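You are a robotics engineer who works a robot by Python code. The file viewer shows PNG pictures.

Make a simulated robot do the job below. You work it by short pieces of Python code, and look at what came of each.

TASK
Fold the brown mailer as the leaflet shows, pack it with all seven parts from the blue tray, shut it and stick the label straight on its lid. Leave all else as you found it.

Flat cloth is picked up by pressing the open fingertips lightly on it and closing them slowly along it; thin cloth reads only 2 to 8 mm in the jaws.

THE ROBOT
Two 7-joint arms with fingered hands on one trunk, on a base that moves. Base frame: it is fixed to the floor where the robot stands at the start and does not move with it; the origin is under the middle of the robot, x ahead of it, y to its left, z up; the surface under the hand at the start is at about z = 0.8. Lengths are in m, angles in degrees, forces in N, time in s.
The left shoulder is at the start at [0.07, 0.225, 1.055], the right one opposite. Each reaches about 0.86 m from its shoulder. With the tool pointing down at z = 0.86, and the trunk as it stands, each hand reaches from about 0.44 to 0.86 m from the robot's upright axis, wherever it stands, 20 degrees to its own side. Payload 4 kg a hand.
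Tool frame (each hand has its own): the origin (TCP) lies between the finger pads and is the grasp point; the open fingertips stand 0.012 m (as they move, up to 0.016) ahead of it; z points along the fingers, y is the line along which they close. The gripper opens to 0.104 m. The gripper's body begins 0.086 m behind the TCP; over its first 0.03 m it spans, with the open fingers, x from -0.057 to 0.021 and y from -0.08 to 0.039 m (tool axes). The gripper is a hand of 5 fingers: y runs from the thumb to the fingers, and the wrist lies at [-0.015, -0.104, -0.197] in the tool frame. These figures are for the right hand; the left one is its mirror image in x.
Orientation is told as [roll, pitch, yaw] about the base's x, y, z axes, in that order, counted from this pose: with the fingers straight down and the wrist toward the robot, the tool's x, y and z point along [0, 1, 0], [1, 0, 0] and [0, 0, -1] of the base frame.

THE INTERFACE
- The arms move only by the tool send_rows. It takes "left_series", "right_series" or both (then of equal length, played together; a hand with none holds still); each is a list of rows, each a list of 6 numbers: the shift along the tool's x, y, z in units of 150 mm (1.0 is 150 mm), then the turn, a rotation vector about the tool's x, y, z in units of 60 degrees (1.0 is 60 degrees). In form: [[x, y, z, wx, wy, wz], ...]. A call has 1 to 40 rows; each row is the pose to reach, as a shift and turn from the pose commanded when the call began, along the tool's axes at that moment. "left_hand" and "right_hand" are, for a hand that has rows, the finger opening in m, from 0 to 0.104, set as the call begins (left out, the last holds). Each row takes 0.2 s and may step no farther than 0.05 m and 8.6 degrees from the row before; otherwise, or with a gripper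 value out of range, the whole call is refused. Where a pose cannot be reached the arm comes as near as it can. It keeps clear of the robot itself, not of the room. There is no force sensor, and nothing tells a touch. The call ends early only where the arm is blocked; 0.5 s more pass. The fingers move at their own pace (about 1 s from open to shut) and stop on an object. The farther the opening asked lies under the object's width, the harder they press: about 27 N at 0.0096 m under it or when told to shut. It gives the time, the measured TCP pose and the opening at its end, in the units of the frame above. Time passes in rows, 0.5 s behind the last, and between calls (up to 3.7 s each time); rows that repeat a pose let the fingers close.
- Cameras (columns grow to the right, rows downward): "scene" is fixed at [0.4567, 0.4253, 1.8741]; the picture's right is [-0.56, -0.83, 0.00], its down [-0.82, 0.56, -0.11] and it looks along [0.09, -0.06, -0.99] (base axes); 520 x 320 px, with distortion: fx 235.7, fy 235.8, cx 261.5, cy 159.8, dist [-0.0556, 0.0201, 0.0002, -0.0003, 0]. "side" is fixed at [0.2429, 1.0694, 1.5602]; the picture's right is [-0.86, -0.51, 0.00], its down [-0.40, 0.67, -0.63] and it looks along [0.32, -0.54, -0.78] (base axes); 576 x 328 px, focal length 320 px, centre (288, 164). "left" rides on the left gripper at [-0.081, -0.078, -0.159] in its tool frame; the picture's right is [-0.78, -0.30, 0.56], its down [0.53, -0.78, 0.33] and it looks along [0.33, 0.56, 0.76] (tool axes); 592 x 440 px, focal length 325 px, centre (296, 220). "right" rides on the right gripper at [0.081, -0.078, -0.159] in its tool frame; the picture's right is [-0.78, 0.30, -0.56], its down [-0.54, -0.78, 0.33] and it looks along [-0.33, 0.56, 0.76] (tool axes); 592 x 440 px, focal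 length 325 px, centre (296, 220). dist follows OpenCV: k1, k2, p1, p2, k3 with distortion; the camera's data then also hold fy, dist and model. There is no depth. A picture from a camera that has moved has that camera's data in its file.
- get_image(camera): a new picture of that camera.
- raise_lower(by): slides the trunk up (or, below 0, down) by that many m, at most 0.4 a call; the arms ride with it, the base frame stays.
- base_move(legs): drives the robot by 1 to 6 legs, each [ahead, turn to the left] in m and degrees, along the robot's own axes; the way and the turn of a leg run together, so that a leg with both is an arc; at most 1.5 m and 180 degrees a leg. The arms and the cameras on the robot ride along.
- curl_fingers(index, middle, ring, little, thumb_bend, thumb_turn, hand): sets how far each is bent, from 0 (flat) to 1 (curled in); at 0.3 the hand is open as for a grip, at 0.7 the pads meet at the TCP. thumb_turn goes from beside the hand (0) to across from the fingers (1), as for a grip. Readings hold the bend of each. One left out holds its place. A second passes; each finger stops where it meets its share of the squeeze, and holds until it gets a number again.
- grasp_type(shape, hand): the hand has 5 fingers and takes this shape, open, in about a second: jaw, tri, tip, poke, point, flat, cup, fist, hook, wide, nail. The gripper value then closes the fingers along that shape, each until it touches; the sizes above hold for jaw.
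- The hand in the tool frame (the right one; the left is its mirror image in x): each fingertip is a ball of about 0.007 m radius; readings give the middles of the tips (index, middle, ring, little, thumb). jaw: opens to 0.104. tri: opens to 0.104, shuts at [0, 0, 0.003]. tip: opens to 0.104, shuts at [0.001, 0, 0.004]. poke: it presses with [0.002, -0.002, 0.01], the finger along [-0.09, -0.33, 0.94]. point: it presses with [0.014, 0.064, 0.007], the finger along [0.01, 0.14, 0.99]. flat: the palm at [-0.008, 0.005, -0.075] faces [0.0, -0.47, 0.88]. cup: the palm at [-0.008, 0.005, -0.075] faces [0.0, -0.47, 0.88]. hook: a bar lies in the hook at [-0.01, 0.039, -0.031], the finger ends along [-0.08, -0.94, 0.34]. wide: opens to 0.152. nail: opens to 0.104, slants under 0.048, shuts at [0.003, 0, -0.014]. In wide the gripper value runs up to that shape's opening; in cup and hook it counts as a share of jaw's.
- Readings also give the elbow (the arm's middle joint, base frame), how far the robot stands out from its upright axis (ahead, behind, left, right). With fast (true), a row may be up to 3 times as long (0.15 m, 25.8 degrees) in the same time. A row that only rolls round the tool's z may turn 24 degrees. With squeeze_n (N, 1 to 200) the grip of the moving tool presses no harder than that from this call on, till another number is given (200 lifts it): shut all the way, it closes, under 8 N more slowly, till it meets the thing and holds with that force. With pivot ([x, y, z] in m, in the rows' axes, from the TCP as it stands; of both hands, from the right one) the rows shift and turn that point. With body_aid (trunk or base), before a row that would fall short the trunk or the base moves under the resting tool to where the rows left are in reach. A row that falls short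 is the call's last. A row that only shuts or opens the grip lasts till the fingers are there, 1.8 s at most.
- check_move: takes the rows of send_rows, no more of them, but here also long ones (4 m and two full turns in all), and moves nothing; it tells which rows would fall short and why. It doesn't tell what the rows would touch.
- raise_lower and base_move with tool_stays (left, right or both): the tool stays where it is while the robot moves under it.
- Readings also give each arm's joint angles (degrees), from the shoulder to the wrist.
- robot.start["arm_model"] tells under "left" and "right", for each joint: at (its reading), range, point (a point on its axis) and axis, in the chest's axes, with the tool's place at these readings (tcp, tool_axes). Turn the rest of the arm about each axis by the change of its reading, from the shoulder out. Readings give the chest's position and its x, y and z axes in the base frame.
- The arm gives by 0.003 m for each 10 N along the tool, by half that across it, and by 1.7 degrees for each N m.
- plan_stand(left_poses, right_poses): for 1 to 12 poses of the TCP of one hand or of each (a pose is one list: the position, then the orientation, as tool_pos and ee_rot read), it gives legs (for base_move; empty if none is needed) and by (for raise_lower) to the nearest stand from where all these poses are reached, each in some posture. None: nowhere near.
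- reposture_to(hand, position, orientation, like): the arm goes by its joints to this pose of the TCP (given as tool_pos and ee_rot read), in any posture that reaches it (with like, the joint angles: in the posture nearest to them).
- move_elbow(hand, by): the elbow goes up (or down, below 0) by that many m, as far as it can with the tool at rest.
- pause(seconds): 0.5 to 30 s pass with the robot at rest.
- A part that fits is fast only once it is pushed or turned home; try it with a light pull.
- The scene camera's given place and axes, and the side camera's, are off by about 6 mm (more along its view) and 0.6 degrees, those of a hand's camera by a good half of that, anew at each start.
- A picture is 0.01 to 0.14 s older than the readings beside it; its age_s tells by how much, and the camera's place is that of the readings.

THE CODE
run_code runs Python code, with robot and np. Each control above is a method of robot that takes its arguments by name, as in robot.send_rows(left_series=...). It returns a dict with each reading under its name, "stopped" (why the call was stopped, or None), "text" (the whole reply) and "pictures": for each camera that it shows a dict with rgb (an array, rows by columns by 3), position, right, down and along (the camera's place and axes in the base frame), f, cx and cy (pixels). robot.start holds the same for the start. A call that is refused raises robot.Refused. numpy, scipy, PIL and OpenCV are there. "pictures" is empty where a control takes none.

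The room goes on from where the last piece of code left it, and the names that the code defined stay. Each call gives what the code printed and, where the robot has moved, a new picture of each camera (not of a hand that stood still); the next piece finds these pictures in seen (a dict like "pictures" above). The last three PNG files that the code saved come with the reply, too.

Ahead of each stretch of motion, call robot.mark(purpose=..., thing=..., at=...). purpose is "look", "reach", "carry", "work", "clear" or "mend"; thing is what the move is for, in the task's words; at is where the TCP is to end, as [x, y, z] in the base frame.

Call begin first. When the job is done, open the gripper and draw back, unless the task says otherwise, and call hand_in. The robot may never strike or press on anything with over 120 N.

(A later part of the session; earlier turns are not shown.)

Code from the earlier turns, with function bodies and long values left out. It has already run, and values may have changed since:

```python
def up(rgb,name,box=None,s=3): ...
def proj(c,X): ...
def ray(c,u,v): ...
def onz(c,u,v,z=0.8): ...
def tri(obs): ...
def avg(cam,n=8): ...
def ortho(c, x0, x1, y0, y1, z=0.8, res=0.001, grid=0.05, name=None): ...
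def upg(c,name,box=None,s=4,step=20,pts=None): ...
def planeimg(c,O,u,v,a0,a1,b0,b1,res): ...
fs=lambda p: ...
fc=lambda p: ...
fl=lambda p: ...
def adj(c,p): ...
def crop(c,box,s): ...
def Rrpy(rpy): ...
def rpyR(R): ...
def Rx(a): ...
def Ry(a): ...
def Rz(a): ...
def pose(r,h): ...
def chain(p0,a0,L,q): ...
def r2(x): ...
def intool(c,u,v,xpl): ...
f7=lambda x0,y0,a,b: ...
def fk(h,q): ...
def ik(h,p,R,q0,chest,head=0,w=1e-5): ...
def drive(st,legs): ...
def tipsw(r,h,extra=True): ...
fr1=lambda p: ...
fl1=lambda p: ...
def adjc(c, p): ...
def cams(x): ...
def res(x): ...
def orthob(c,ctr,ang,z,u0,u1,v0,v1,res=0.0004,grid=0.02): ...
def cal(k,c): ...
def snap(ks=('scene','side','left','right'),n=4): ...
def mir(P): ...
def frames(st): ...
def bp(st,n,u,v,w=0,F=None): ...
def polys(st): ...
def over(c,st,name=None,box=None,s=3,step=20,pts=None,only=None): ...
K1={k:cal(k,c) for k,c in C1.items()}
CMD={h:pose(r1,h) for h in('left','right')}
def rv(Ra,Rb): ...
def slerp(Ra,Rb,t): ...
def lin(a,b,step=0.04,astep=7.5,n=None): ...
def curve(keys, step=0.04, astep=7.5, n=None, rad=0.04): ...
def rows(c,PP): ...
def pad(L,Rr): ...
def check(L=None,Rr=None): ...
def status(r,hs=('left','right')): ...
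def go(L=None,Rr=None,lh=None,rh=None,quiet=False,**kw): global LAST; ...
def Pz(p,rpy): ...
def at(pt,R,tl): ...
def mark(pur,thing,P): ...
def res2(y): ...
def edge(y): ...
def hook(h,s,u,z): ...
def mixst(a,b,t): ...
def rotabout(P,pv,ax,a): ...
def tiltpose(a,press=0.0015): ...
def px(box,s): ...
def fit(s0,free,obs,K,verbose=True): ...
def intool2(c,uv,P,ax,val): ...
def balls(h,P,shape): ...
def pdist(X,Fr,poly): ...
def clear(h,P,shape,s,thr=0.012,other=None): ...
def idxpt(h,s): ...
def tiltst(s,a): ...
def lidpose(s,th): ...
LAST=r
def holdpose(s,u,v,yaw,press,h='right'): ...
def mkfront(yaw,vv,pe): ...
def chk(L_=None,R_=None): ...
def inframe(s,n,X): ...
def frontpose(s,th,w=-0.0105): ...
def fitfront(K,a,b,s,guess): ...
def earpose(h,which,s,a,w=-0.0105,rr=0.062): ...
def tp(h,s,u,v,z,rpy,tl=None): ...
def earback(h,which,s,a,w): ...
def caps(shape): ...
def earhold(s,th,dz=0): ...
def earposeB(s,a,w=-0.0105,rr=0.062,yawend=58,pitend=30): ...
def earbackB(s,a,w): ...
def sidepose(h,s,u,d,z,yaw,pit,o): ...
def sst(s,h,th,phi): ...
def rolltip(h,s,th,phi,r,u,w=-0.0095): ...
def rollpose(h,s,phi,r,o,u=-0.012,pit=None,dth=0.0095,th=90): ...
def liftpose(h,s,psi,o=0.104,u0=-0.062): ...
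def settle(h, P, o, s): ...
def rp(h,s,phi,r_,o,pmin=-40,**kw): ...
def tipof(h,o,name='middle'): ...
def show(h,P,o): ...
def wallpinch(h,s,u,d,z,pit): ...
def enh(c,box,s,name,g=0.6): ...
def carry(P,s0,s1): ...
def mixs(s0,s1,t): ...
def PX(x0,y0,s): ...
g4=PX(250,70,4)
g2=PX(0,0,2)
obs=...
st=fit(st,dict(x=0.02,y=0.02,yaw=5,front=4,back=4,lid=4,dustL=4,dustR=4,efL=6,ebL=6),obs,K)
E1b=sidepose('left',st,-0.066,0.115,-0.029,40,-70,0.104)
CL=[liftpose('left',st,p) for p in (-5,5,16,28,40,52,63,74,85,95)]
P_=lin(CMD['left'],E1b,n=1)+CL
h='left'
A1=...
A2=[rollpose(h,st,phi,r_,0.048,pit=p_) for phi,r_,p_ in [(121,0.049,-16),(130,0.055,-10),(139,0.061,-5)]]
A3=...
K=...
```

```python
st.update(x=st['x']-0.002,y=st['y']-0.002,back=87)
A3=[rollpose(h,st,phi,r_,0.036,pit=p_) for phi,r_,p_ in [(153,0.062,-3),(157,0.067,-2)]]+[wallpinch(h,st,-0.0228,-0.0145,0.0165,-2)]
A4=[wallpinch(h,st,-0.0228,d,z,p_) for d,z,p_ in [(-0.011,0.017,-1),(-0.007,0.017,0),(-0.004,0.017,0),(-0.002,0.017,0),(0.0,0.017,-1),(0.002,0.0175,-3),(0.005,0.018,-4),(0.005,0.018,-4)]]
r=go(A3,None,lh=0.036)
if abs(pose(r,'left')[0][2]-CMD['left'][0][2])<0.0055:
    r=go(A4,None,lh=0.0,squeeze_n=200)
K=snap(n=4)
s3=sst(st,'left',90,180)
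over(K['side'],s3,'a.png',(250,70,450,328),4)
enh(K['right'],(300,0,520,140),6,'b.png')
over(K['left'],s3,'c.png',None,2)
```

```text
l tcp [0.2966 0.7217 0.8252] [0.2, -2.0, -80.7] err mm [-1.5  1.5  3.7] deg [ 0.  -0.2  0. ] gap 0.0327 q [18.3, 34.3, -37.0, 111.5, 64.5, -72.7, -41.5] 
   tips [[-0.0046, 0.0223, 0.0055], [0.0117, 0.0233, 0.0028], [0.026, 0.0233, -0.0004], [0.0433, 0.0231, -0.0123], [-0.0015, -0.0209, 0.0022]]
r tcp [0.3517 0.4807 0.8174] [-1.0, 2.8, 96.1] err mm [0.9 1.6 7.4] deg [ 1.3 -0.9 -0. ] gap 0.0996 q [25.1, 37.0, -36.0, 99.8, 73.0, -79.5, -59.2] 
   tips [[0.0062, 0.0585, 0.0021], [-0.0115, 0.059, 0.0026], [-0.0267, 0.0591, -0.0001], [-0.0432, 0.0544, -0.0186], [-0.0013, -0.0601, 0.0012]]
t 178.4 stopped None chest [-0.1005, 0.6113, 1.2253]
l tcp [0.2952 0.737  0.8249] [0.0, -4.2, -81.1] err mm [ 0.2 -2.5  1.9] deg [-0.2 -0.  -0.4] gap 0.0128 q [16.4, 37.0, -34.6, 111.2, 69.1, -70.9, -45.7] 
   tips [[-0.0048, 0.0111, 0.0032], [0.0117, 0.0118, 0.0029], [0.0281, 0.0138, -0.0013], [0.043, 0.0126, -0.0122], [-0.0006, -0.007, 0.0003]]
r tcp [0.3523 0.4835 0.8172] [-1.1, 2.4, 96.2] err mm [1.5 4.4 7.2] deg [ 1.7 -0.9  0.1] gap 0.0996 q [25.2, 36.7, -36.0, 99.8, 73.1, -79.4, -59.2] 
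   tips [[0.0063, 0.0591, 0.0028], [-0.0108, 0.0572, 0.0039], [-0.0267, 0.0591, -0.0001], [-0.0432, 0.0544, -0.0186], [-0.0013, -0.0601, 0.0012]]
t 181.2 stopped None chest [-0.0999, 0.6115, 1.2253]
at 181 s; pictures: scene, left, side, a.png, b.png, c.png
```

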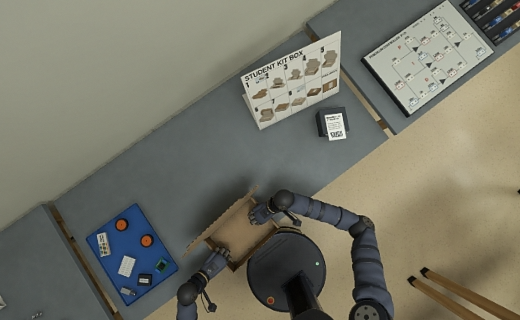

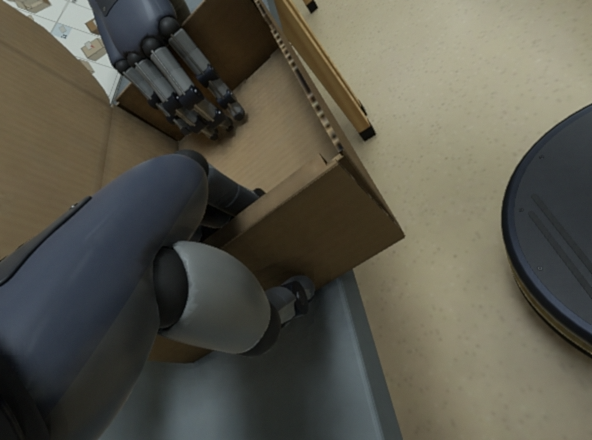

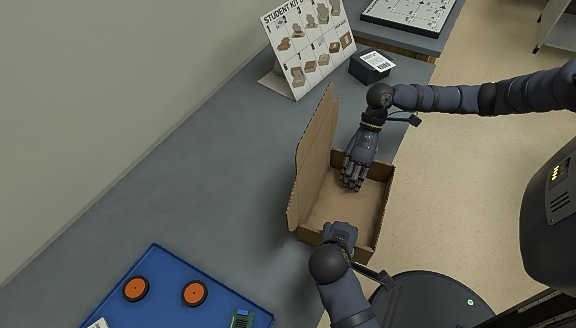

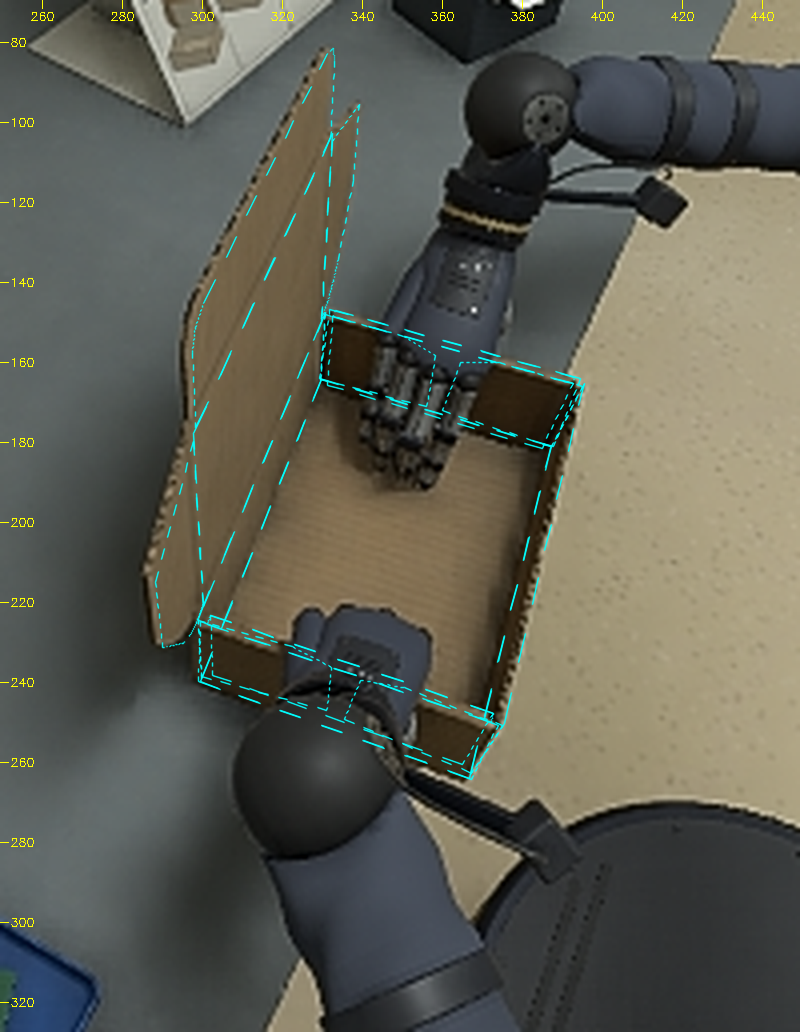

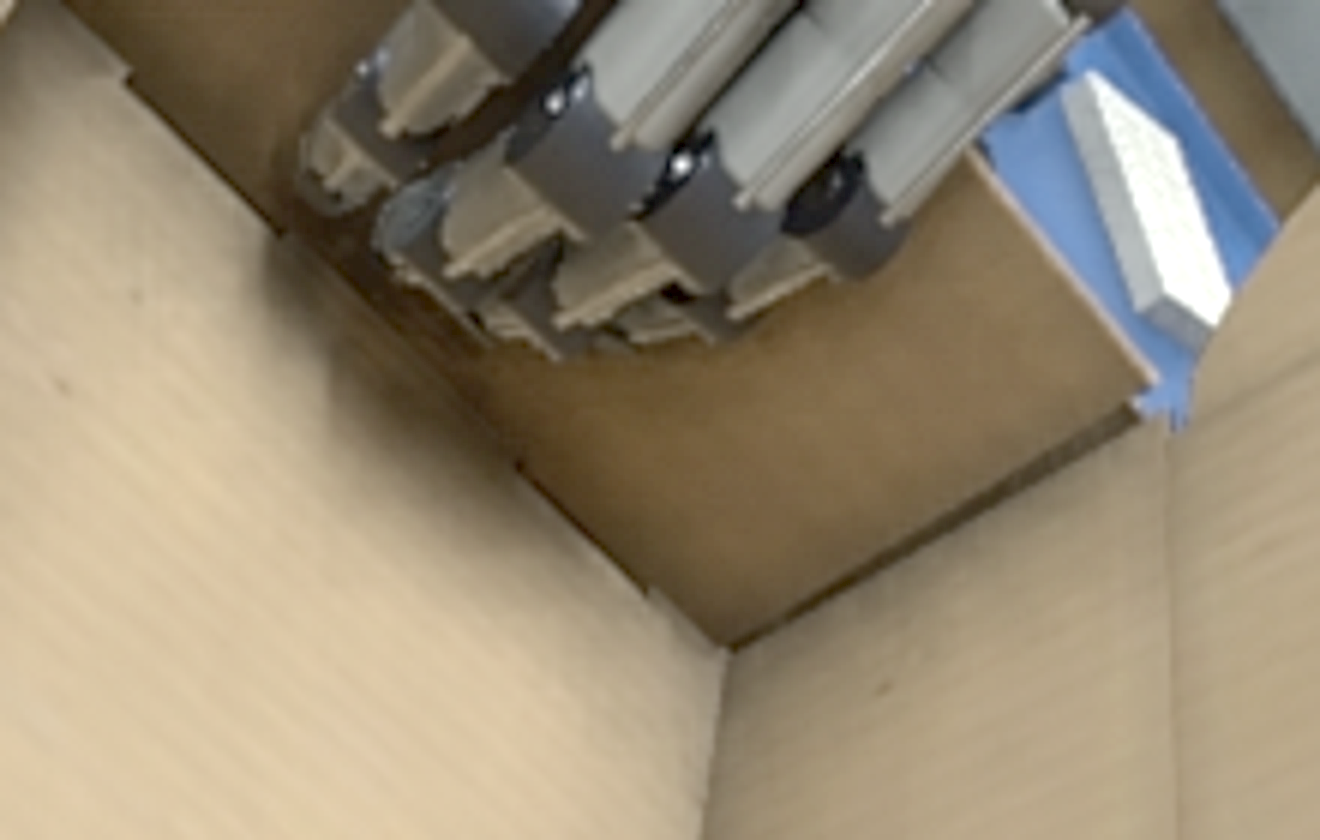

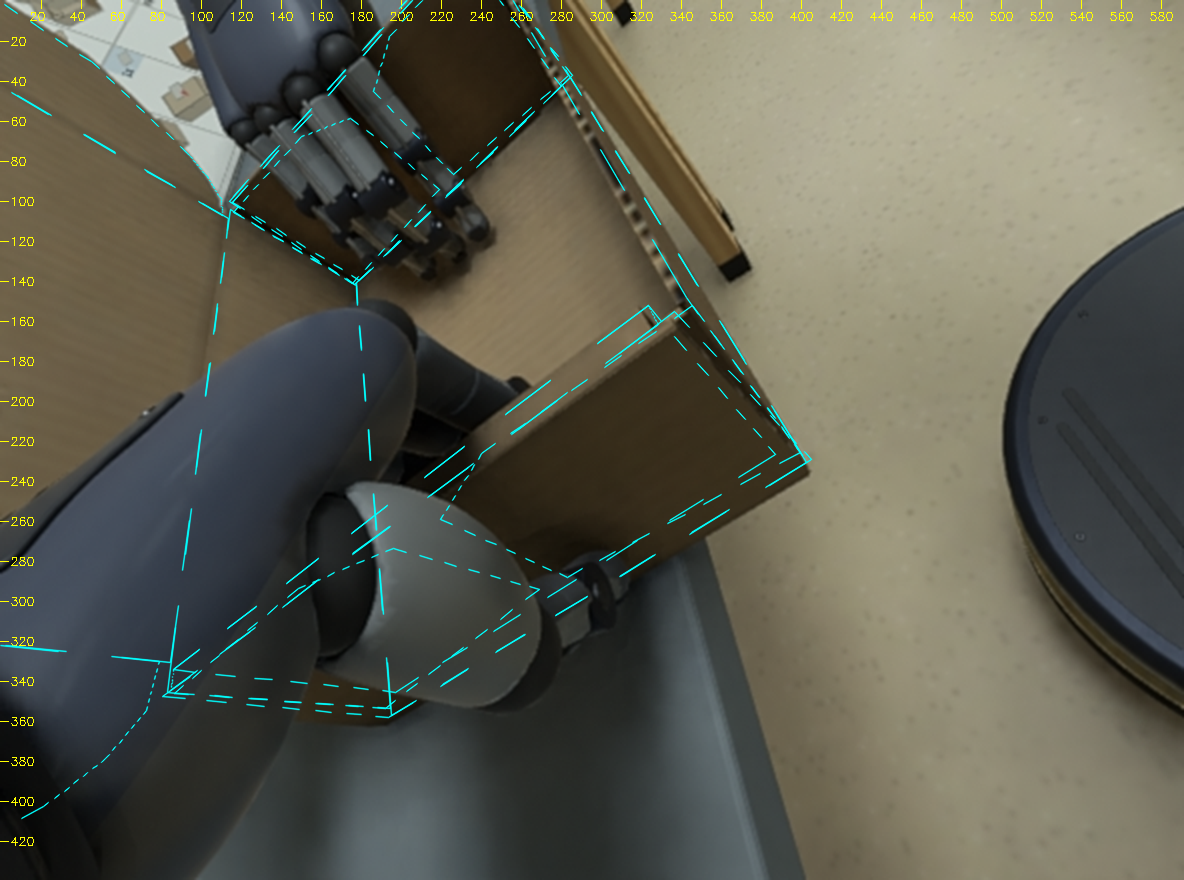

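```python
U_=[wallpinch('left',st,-0.0228,d,z,p_) for d,z,p_ in [(0.002,0.0175,-1),(0.0,0.0145,3),(0.0,0.0125,5)]]
r=go(U_,None,lh=0.0)
K=snap(n=4)
enh(K['right'],(300,0,520,140),6,'a.png')
enh(K['left'],(240,110,420,290),6,'b.png')
ortho(K['scene'],0.2,0.9,-0.2,1.3,0.81,0.0015,0.1,'c.png')
```

```text
l tcp [0.2968 0.7345 0.8234] [0.0, 4.7, -80.9] err mm [ 1.  -0.   5.9] deg [-0.3 -0.  -0.2] gap 0.0102 q [21.4, 34.3, -39.7, 111.7, 60.5, -77.6, -37.6] 
   tips [[-0.007, 0.0099, 0.0032], [0.0112, 0.0094, 0.0019], [0.0265, 0.0106, -0.0011], [0.0428, 0.011, -0.0129], [-0.0013, -0.0088, 0.0011]]
r tcp [0.3512 0.4822 0.8169] [-1.0, 2.7, 96.1] err mm [0.4 3.1 6.9] deg [ 1.4 -0.9 -0. ] gap 0.0995 q [25.1, 36.8, -36.0, 99.8, 72.9, -79.4, -59.1] 
   tips [[0.0063, 0.0591, 0.0028], [-0.0108, 0.0572, 0.0039], [-0.0267, 0.0591, -0.0001], [-0.0432, 0.0544, -0.0186], [-0.0013, -0.0601, 0.0012]]
t 182.3 stopped None chest [-0.1009, 0.6133, 1.2263]
at 182 s; pictures: scene, left, side, a.png, b.png, c.png
```

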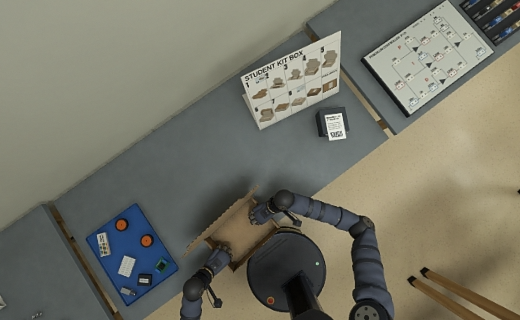

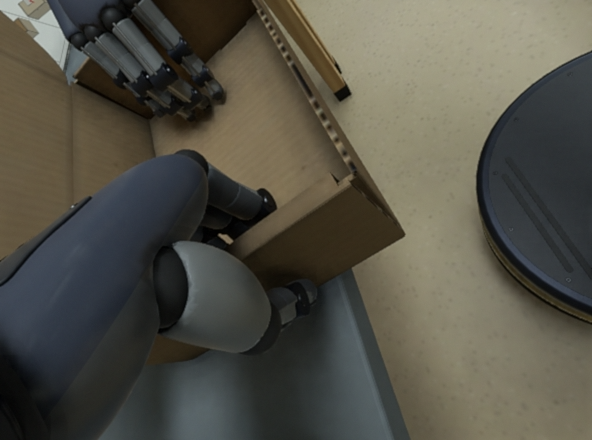

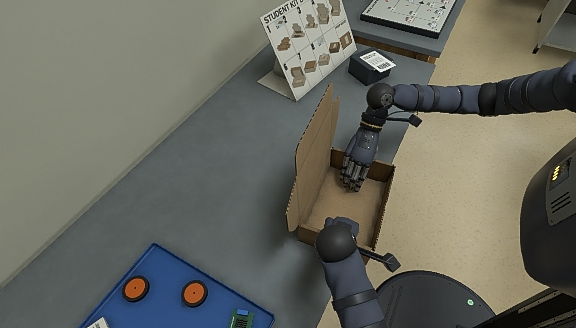

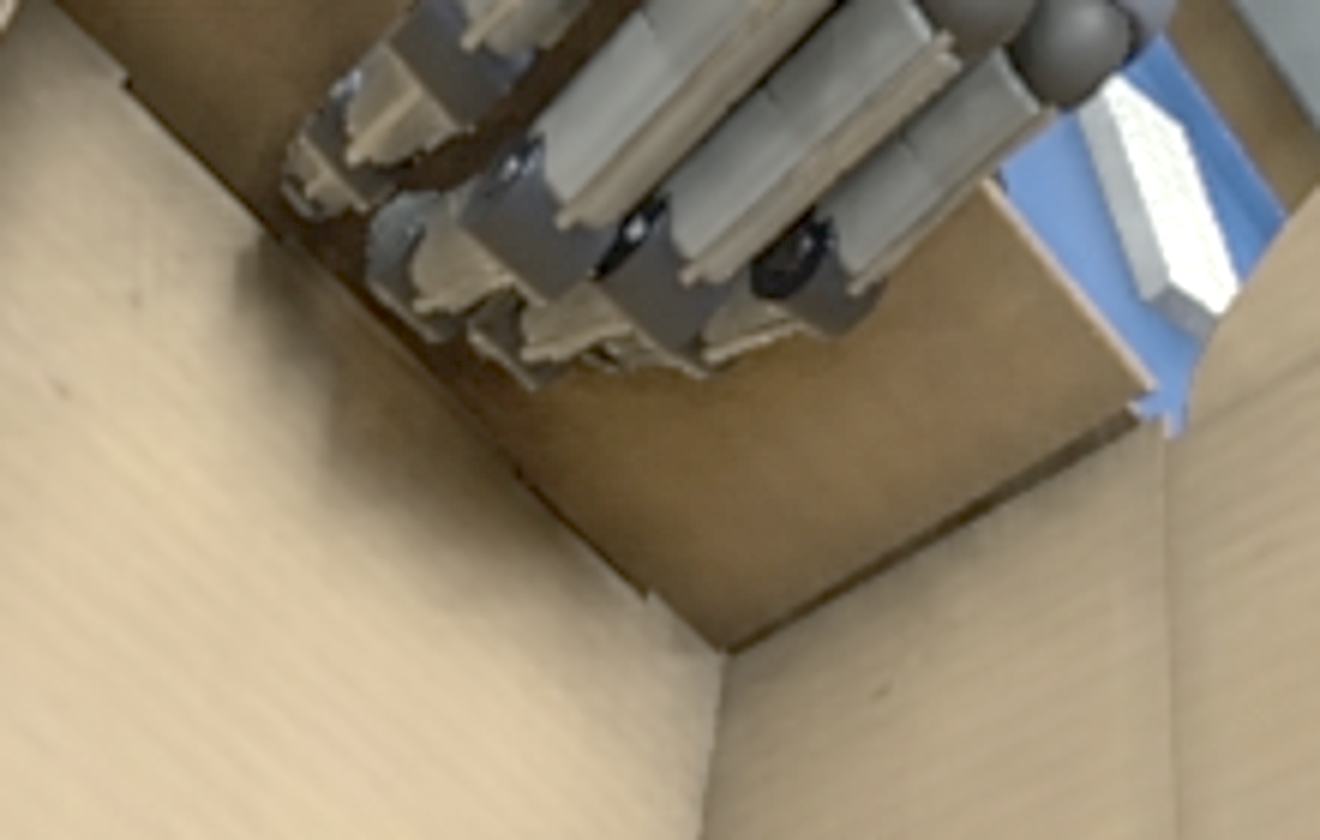

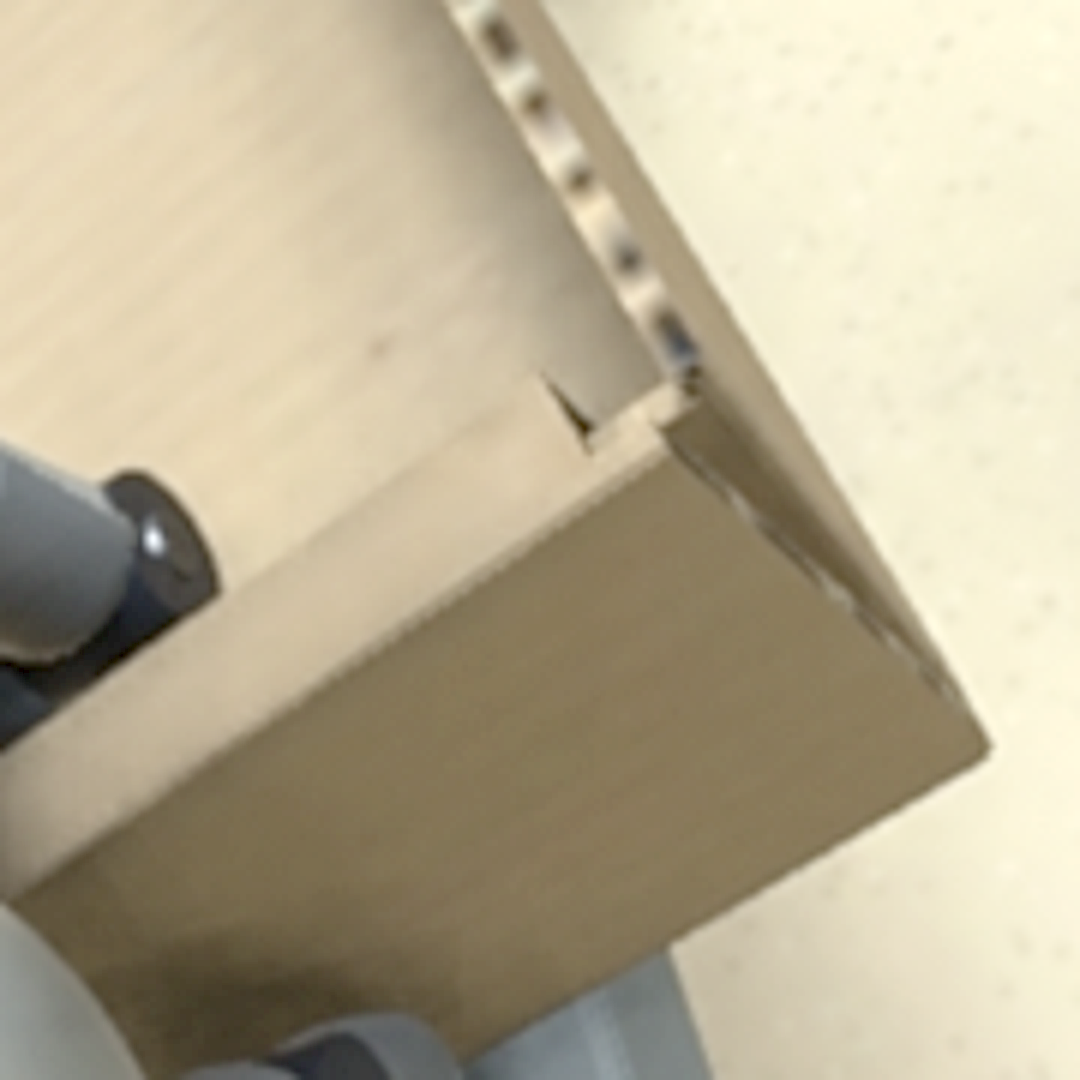

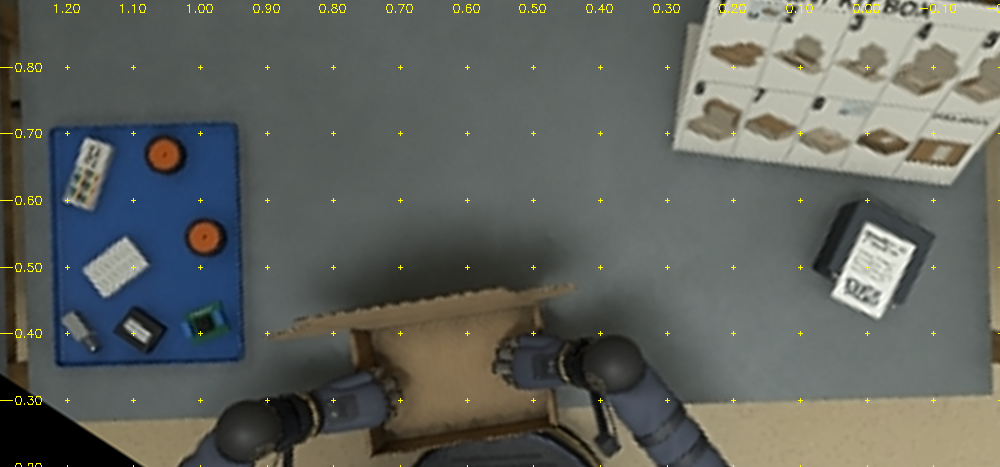

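```python
st=dict(sst(st,'left',90,180),efL=90,ebL=90)
print(inframe(st,'base',pose(LAST,'right')[0]),inframe(st,'base',pose(LAST,'left')[0]))
stT=dict(st,x=0.47,y=0.675,yaw=3.0)
Rg=wallpinch('right',st,-0.009,-0.004,0.024,2)
Lg=(CMD['left'][0]+[0,0,0.0055],CMD['left'][1])
ts=np.linspace(0,1,8)[1:];ts=ts*ts*(3-2*ts)
up=[0.003]*6+[0]
PL=[(carry(Lg,st,mixs(st,stT,t))[0]+[0,0,z],carry(Lg,st,mixs(st,stT,t))[1]) for t,z in zip(ts,up)]
PRr=[(carry(Rg,st,mixs(st,stT,t))[0]+[0,0,z],carry(Rg,st,mixs(st,stT,t))[1]) for t,z in zip(ts,up)]
chk(PL,PRr)
print(clear('left',PL[-1],0.008,stT,0.01))
lp=[[0.665,1.04,0.82,0,0,10],[0.64,1.15,0.815,0,0,73],[0.64,1.15,0.815,0,0,-17],[0.41,1.165,0.82,0,0,-35],[0.42,0.985,0.82,0,0,15],[0.47,0.62,0.825,0,0,0],[0.47,0.62,0.825,0,0,-87],[0.47,0.72,0.825,0,0,0]]
r=robot.plan_stand(left_poses=lp);print(r['text'])
print([l for l in LAST['text'].split('\n') if 'stand' in l or 'base' in l])
```

```text
[-0.0088 -0.1255  0.0119] [-0.0218  0.1323  0.0184]
7 every row is in reach
index-base+ 5, middle-base+ 5, ring-base+ 9, ring-ebL+ 3, little-ebL+ 5, index-efL+ 1, middle-efL+ 1, ring-efL+ 7, thumb-efL- 5, index-outL+ 4, middle-outL+ 4, ring-outL+ 5, little-outL+ 7, thumb-outL- 2, palm-stpL- 8, little-stpL- 7, thumb-stpL- 5, palm-innL- 8, index-innL- -4, middle-innL- -4, ring-innL- -3, little-innL- -1, middle-TABLE 7
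legs: [[0.0, 18.4], [0.2372, 0.0], [0.0, -18.4]]
by: 0.0
['stands out: [0.512, 0.27, 0.479, 0.494]']
at 182 s; pictures: scene, side
```

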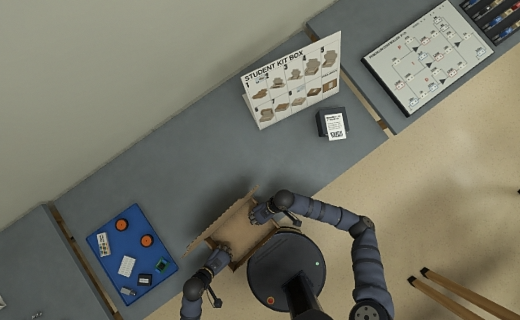

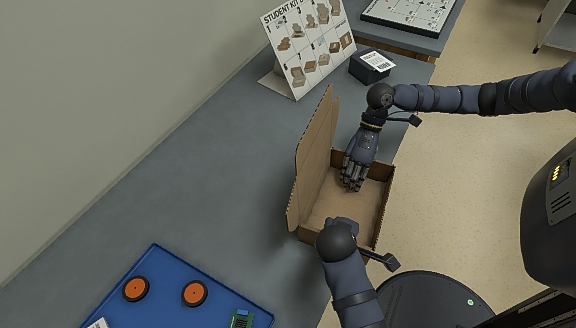

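```python
mark('carry','folded mailer, back onto the table',PRr[-1])
r=go(None,lin(CMD['right'],Rg,n=2)+[Rg]*4,rh=0.0)
if r['right_finger_gap']<0.016:
    r=go([Lg]+PL,[Rg]+PRr)
K=snap(n=3)
over(K['side'],stT,'a.png',(200,70,420,300),4)
over(K['right'],stT,'b.png',None,2)
over(K['left'],stT,'c.png',None,2)
```

```text
l tcp [0.2966 0.733  0.8238] [0.0, 4.5, -80.9] err mm [ 0.8 -1.5  6.3] deg [-0.5 -0.1 -0.2] gap 0.0102 q [21.5, 34.2, -39.8, 111.7, 60.6, -77.8, -37.6] 
   tips [[-0.0081, 0.0099, 0.0031], [0.0112, 0.0094, 0.0019], [0.0262, 0.0114, -0.0027], [0.042, 0.0102, -0.0135], [-0.0013, -0.0088, 0.0011]]
r tcp [0.3517 0.4773 0.8306] [-0.8, 1.7, 99.4] err mm [ 0.3 -1.9  1.6] deg [ 0.4 -0.7  0.2] gap 0.0336 q [26.7, 37.3, -35.7, 99.8, 76.0, -82.0, -61.6] 
   tips [[0.0059, 0.0193, 0.0036], [-0.0115, 0.0209, 0.0041], [-0.0272, 0.0201, 0.0002], [-0.0433, 0.043, -0.0119], [0.0012, -0.0276, 0.0027]]
t 184.8 stopped None chest [-0.0993, 0.6119, 1.2253]
at 185 s; pictures: scene, right, side, a.png, b.png, c.png
```

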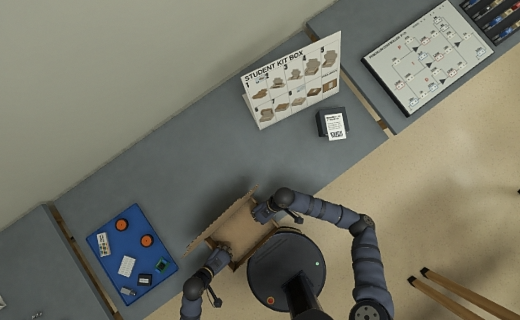

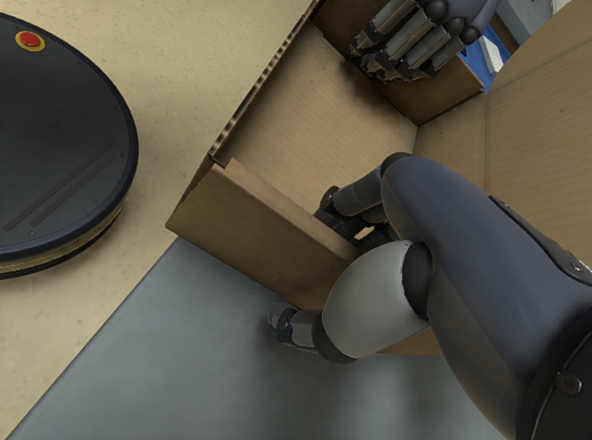

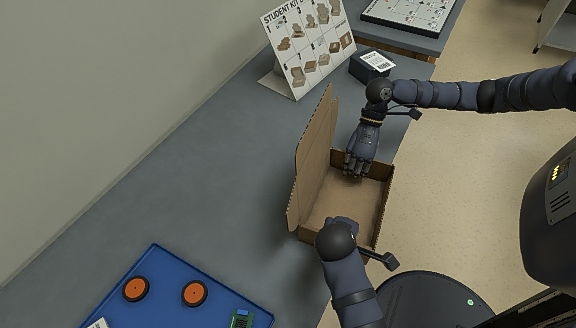

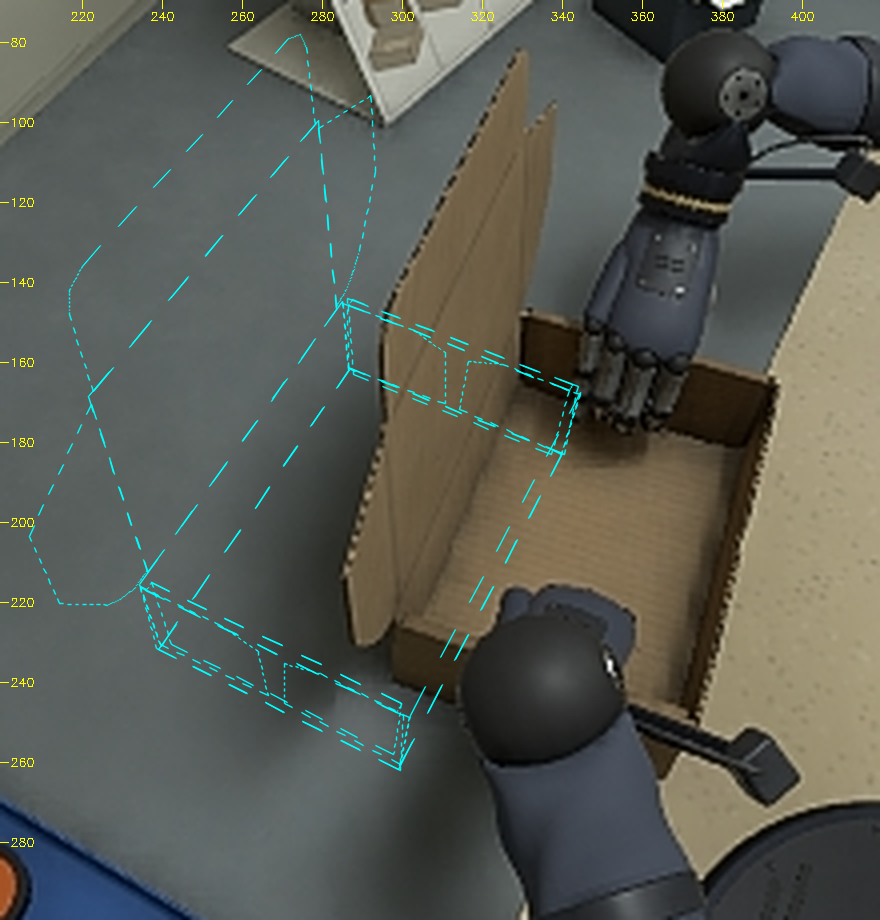

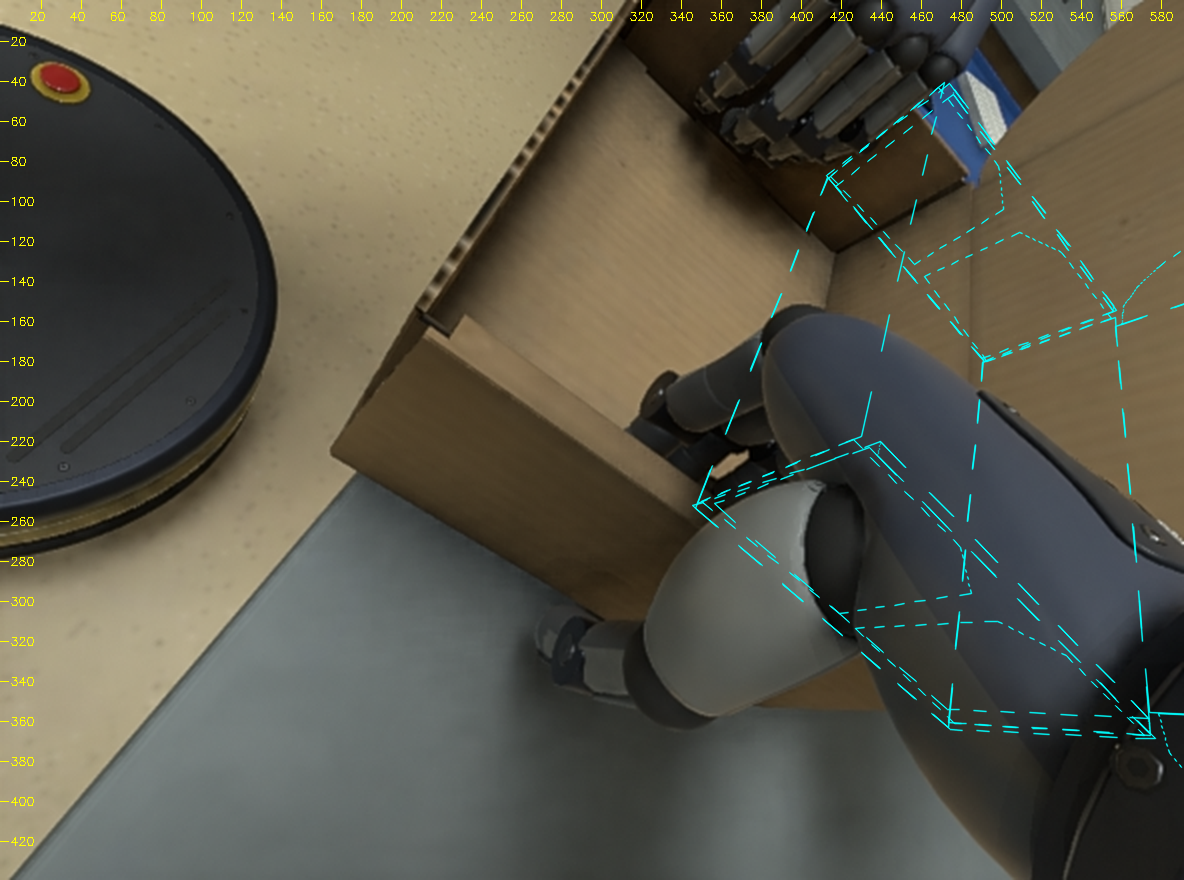

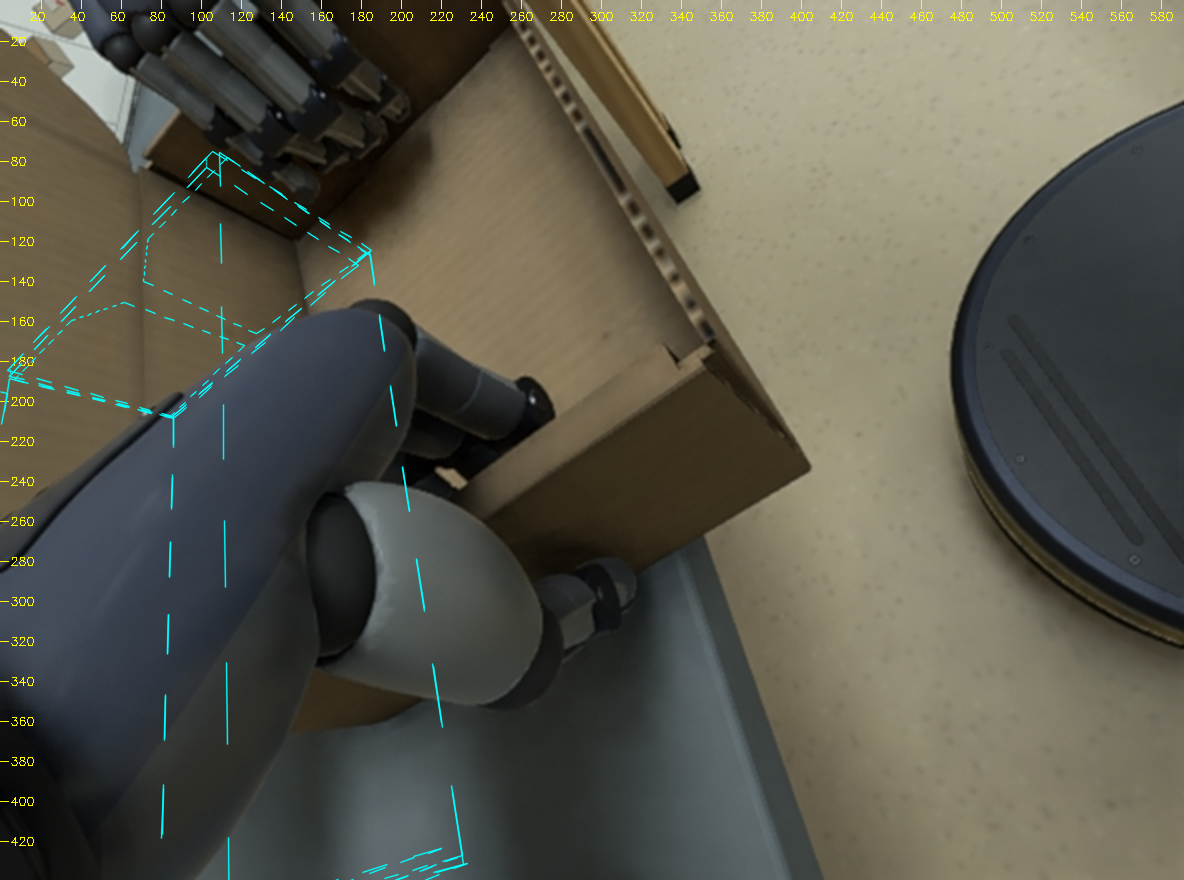

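```python
r=go([Lg],[Rg])
if r['right_finger_gap']<0.016:
    r=go(PL,PRr)
    K=snap(n=3)
    over(K['side'],stT,'a.png',(200,70,420,300),4)
    over(K['right'],stT,'b.png',None,2)
    over(K['left'],stT,'c.png',None,2)
```

```text
l tcp [0.2958 0.7335 0.8251] [-0.2, 4.6, -81.0] err mm [ 0.  -1.   2.1] deg [-0.4  0.1 -0.3] gap 0.0055 q [21.5, 34.4, -39.8, 112.1, 60.8, -78.0, -37.4] 
   tips [[-0.0051, 0.0099, 0.0035], [0.0101, 0.0109, 0.0034], [0.0262, 0.0114, -0.0027], [0.042, 0.0102, -0.0135], [-0.0015, -0.0079, 0.0027]]
r tcp [0.3522 0.4769 0.8302] [-0.6, 1.7, 99.6] err mm [ 0.8 -2.3  1.2] deg [ 0.4 -0.5  0.3] gap 0.0068 q [26.7, 37.3, -35.7, 99.7, 76.1, -82.1, -61.9] 
   tips [[0.0057, 0.0079, 0.0023], [-0.0108, 0.0078, 0.0041], [-0.0266, 0.0086, 0.0], [-0.0431, 0.04, -0.0117], [-0.0004, -0.0092, 0.0014]]
t 187.1 stopped None chest [-0.0986, 0.6117, 1.2254]
l tcp [0.4412 0.8061 0.8257] [-0.1, 5.0, -87.5] err mm [ 0.9 -0.   2.7] deg [-0.   0.1 -0.5] gap 0.0064 q [41.1, 27.8, -38.7, 74.7, 73.0, -83.0, -66.3] 
   tips [[-0.0076, 0.0094, 0.0027], [0.01, 0.0099, 0.0028], [0.0262, 0.0114, -0.0027], [0.0405, 0.0092, -0.0125], [-0.001, -0.0088, 0.0022]]
r tcp [0.4659 0.5465 0.8309] [-0.6, 1.5, 93.6] err mm [-1.8  0.3  1.9] deg [ 0.5 -0.6  0.6] gap 0.0068 q [43.2, 20.1, -40.0, 71.6, 70.8, -80.4, -63.5] 
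   tips [[0.0057, 0.0079, 0.0023], [-0.0108, 0.0078, 0.0041], [-0.0266, 0.0086, 0.0], [-0.0431, 0.04, -0.0117], [-0.0004, -0.0092, 0.0014]]
t 189.0 stopped None chest [-0.1, 0.6123, 1.2254]
at 189 s; pictures: scene, right, left, side, a.png, b.png, c.png
```

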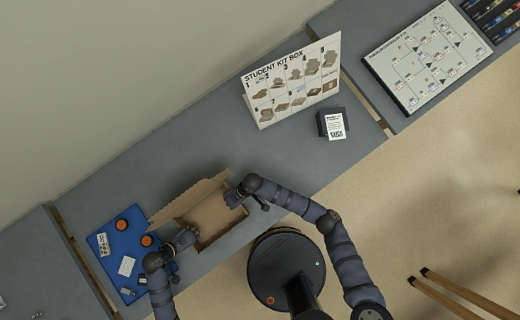

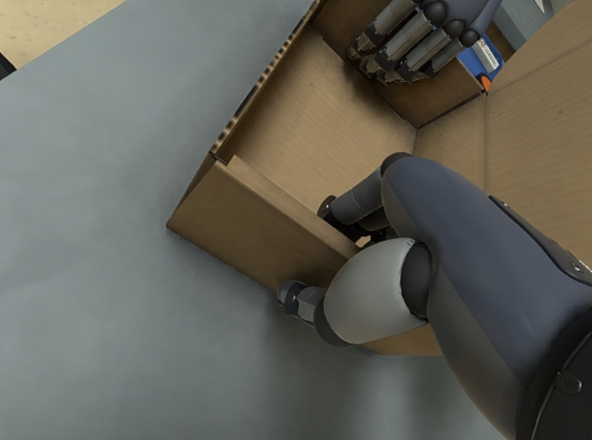

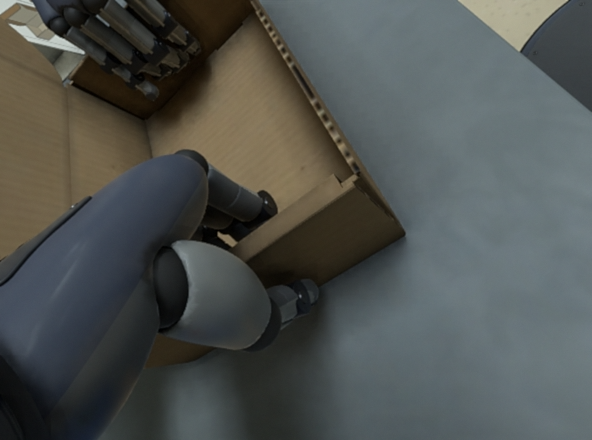

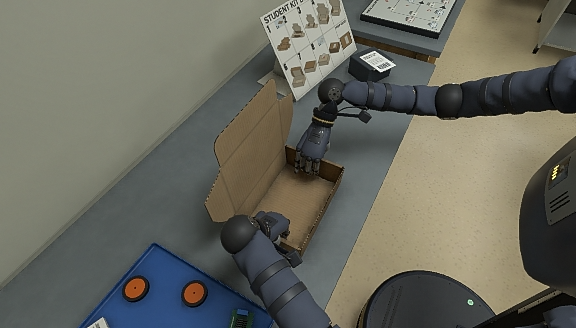

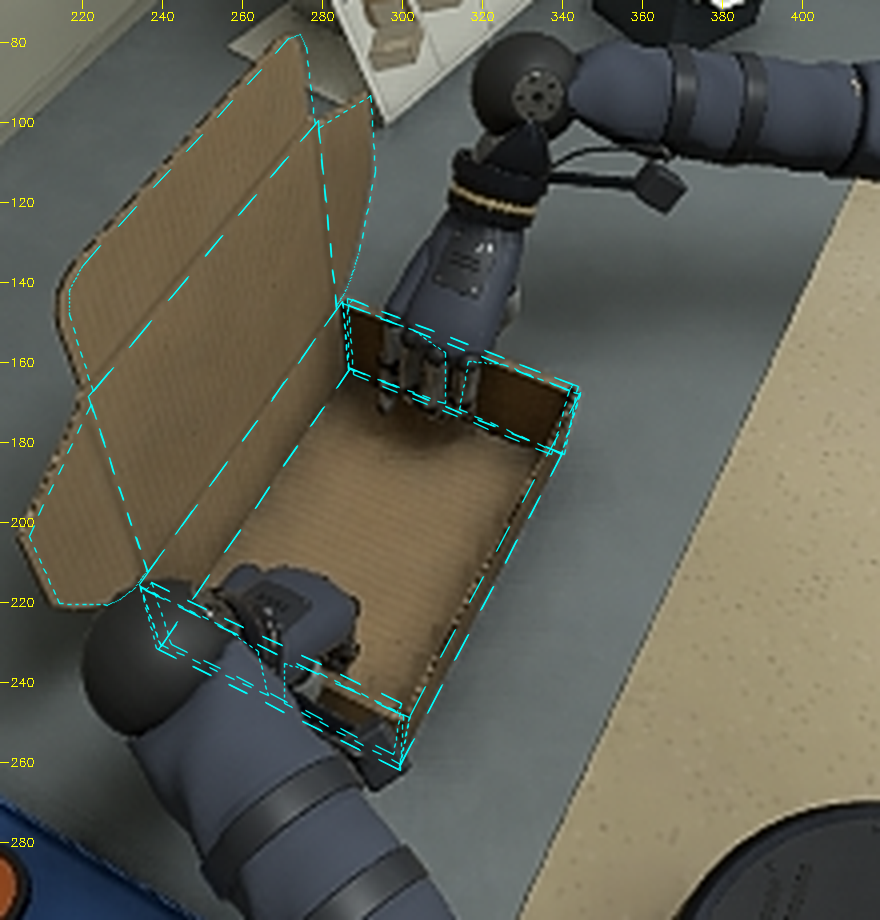

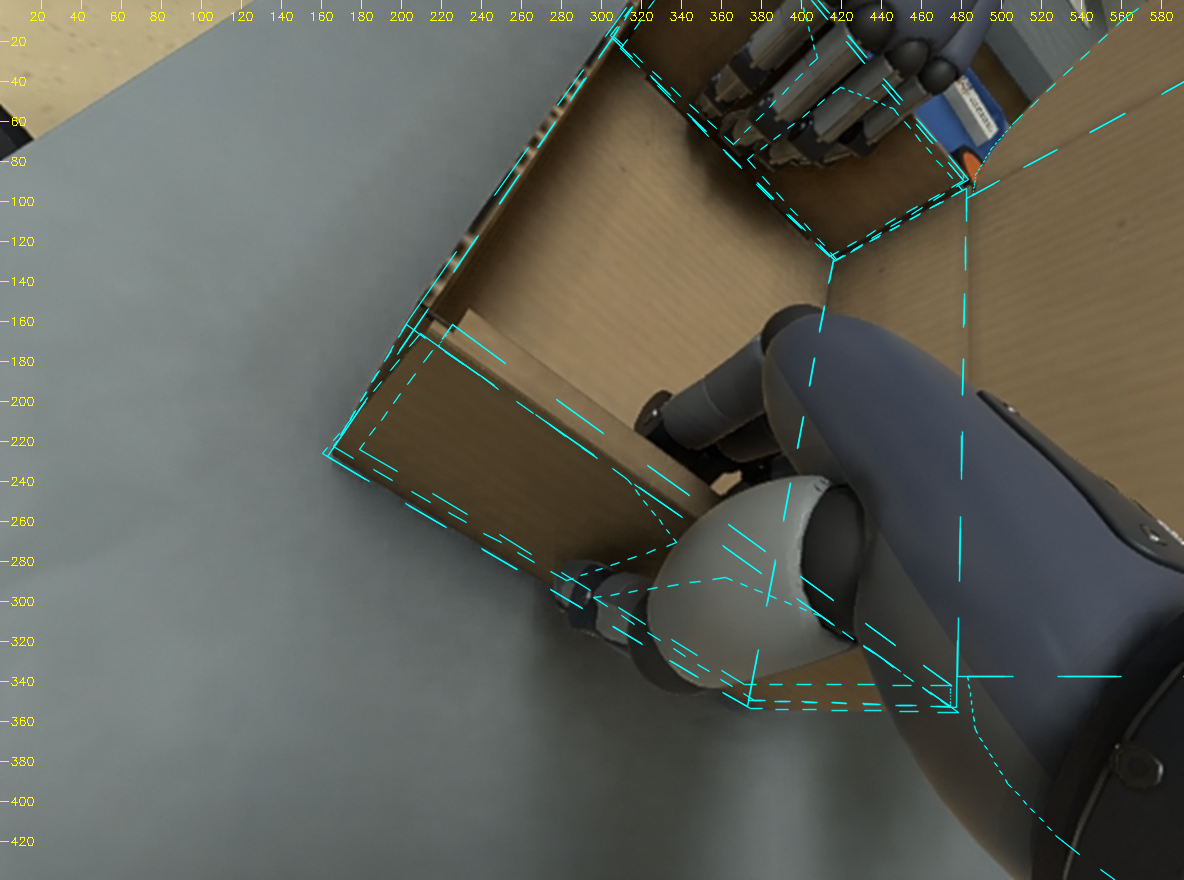

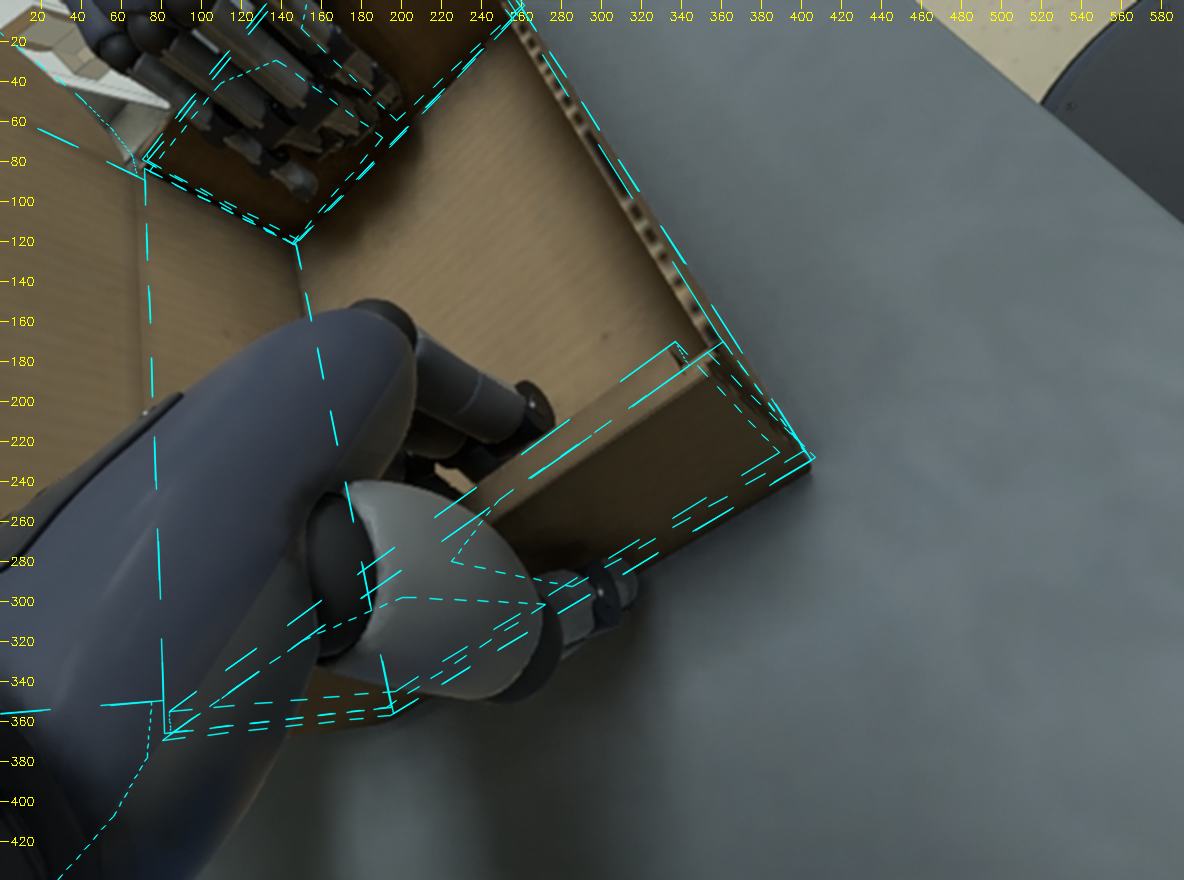

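```python
st=dict(stT,x=0.472,y=0.677)
Kbox=K
print(K1.keys(),K1['left']['position'],K1['left']['along'])
upg(K1['left'],'a.png',None,2)
ortho(K1['scene'],0.33,0.74,0.9,1.24,0.815,0.0004,0.05,'b.png')
ortho(K1['left'],0.33,0.74,0.9,1.24,0.815,0.0004,0.05,'c.png')
```

```text
dict_keys(['scene', 'side', 'left', 'right']) [0.04008359 0.93732575 1.31659355] [ 0.53153553  0.36016907 -0.76653427]
at 189 s; pictures: a.png, b.png, c.png
```

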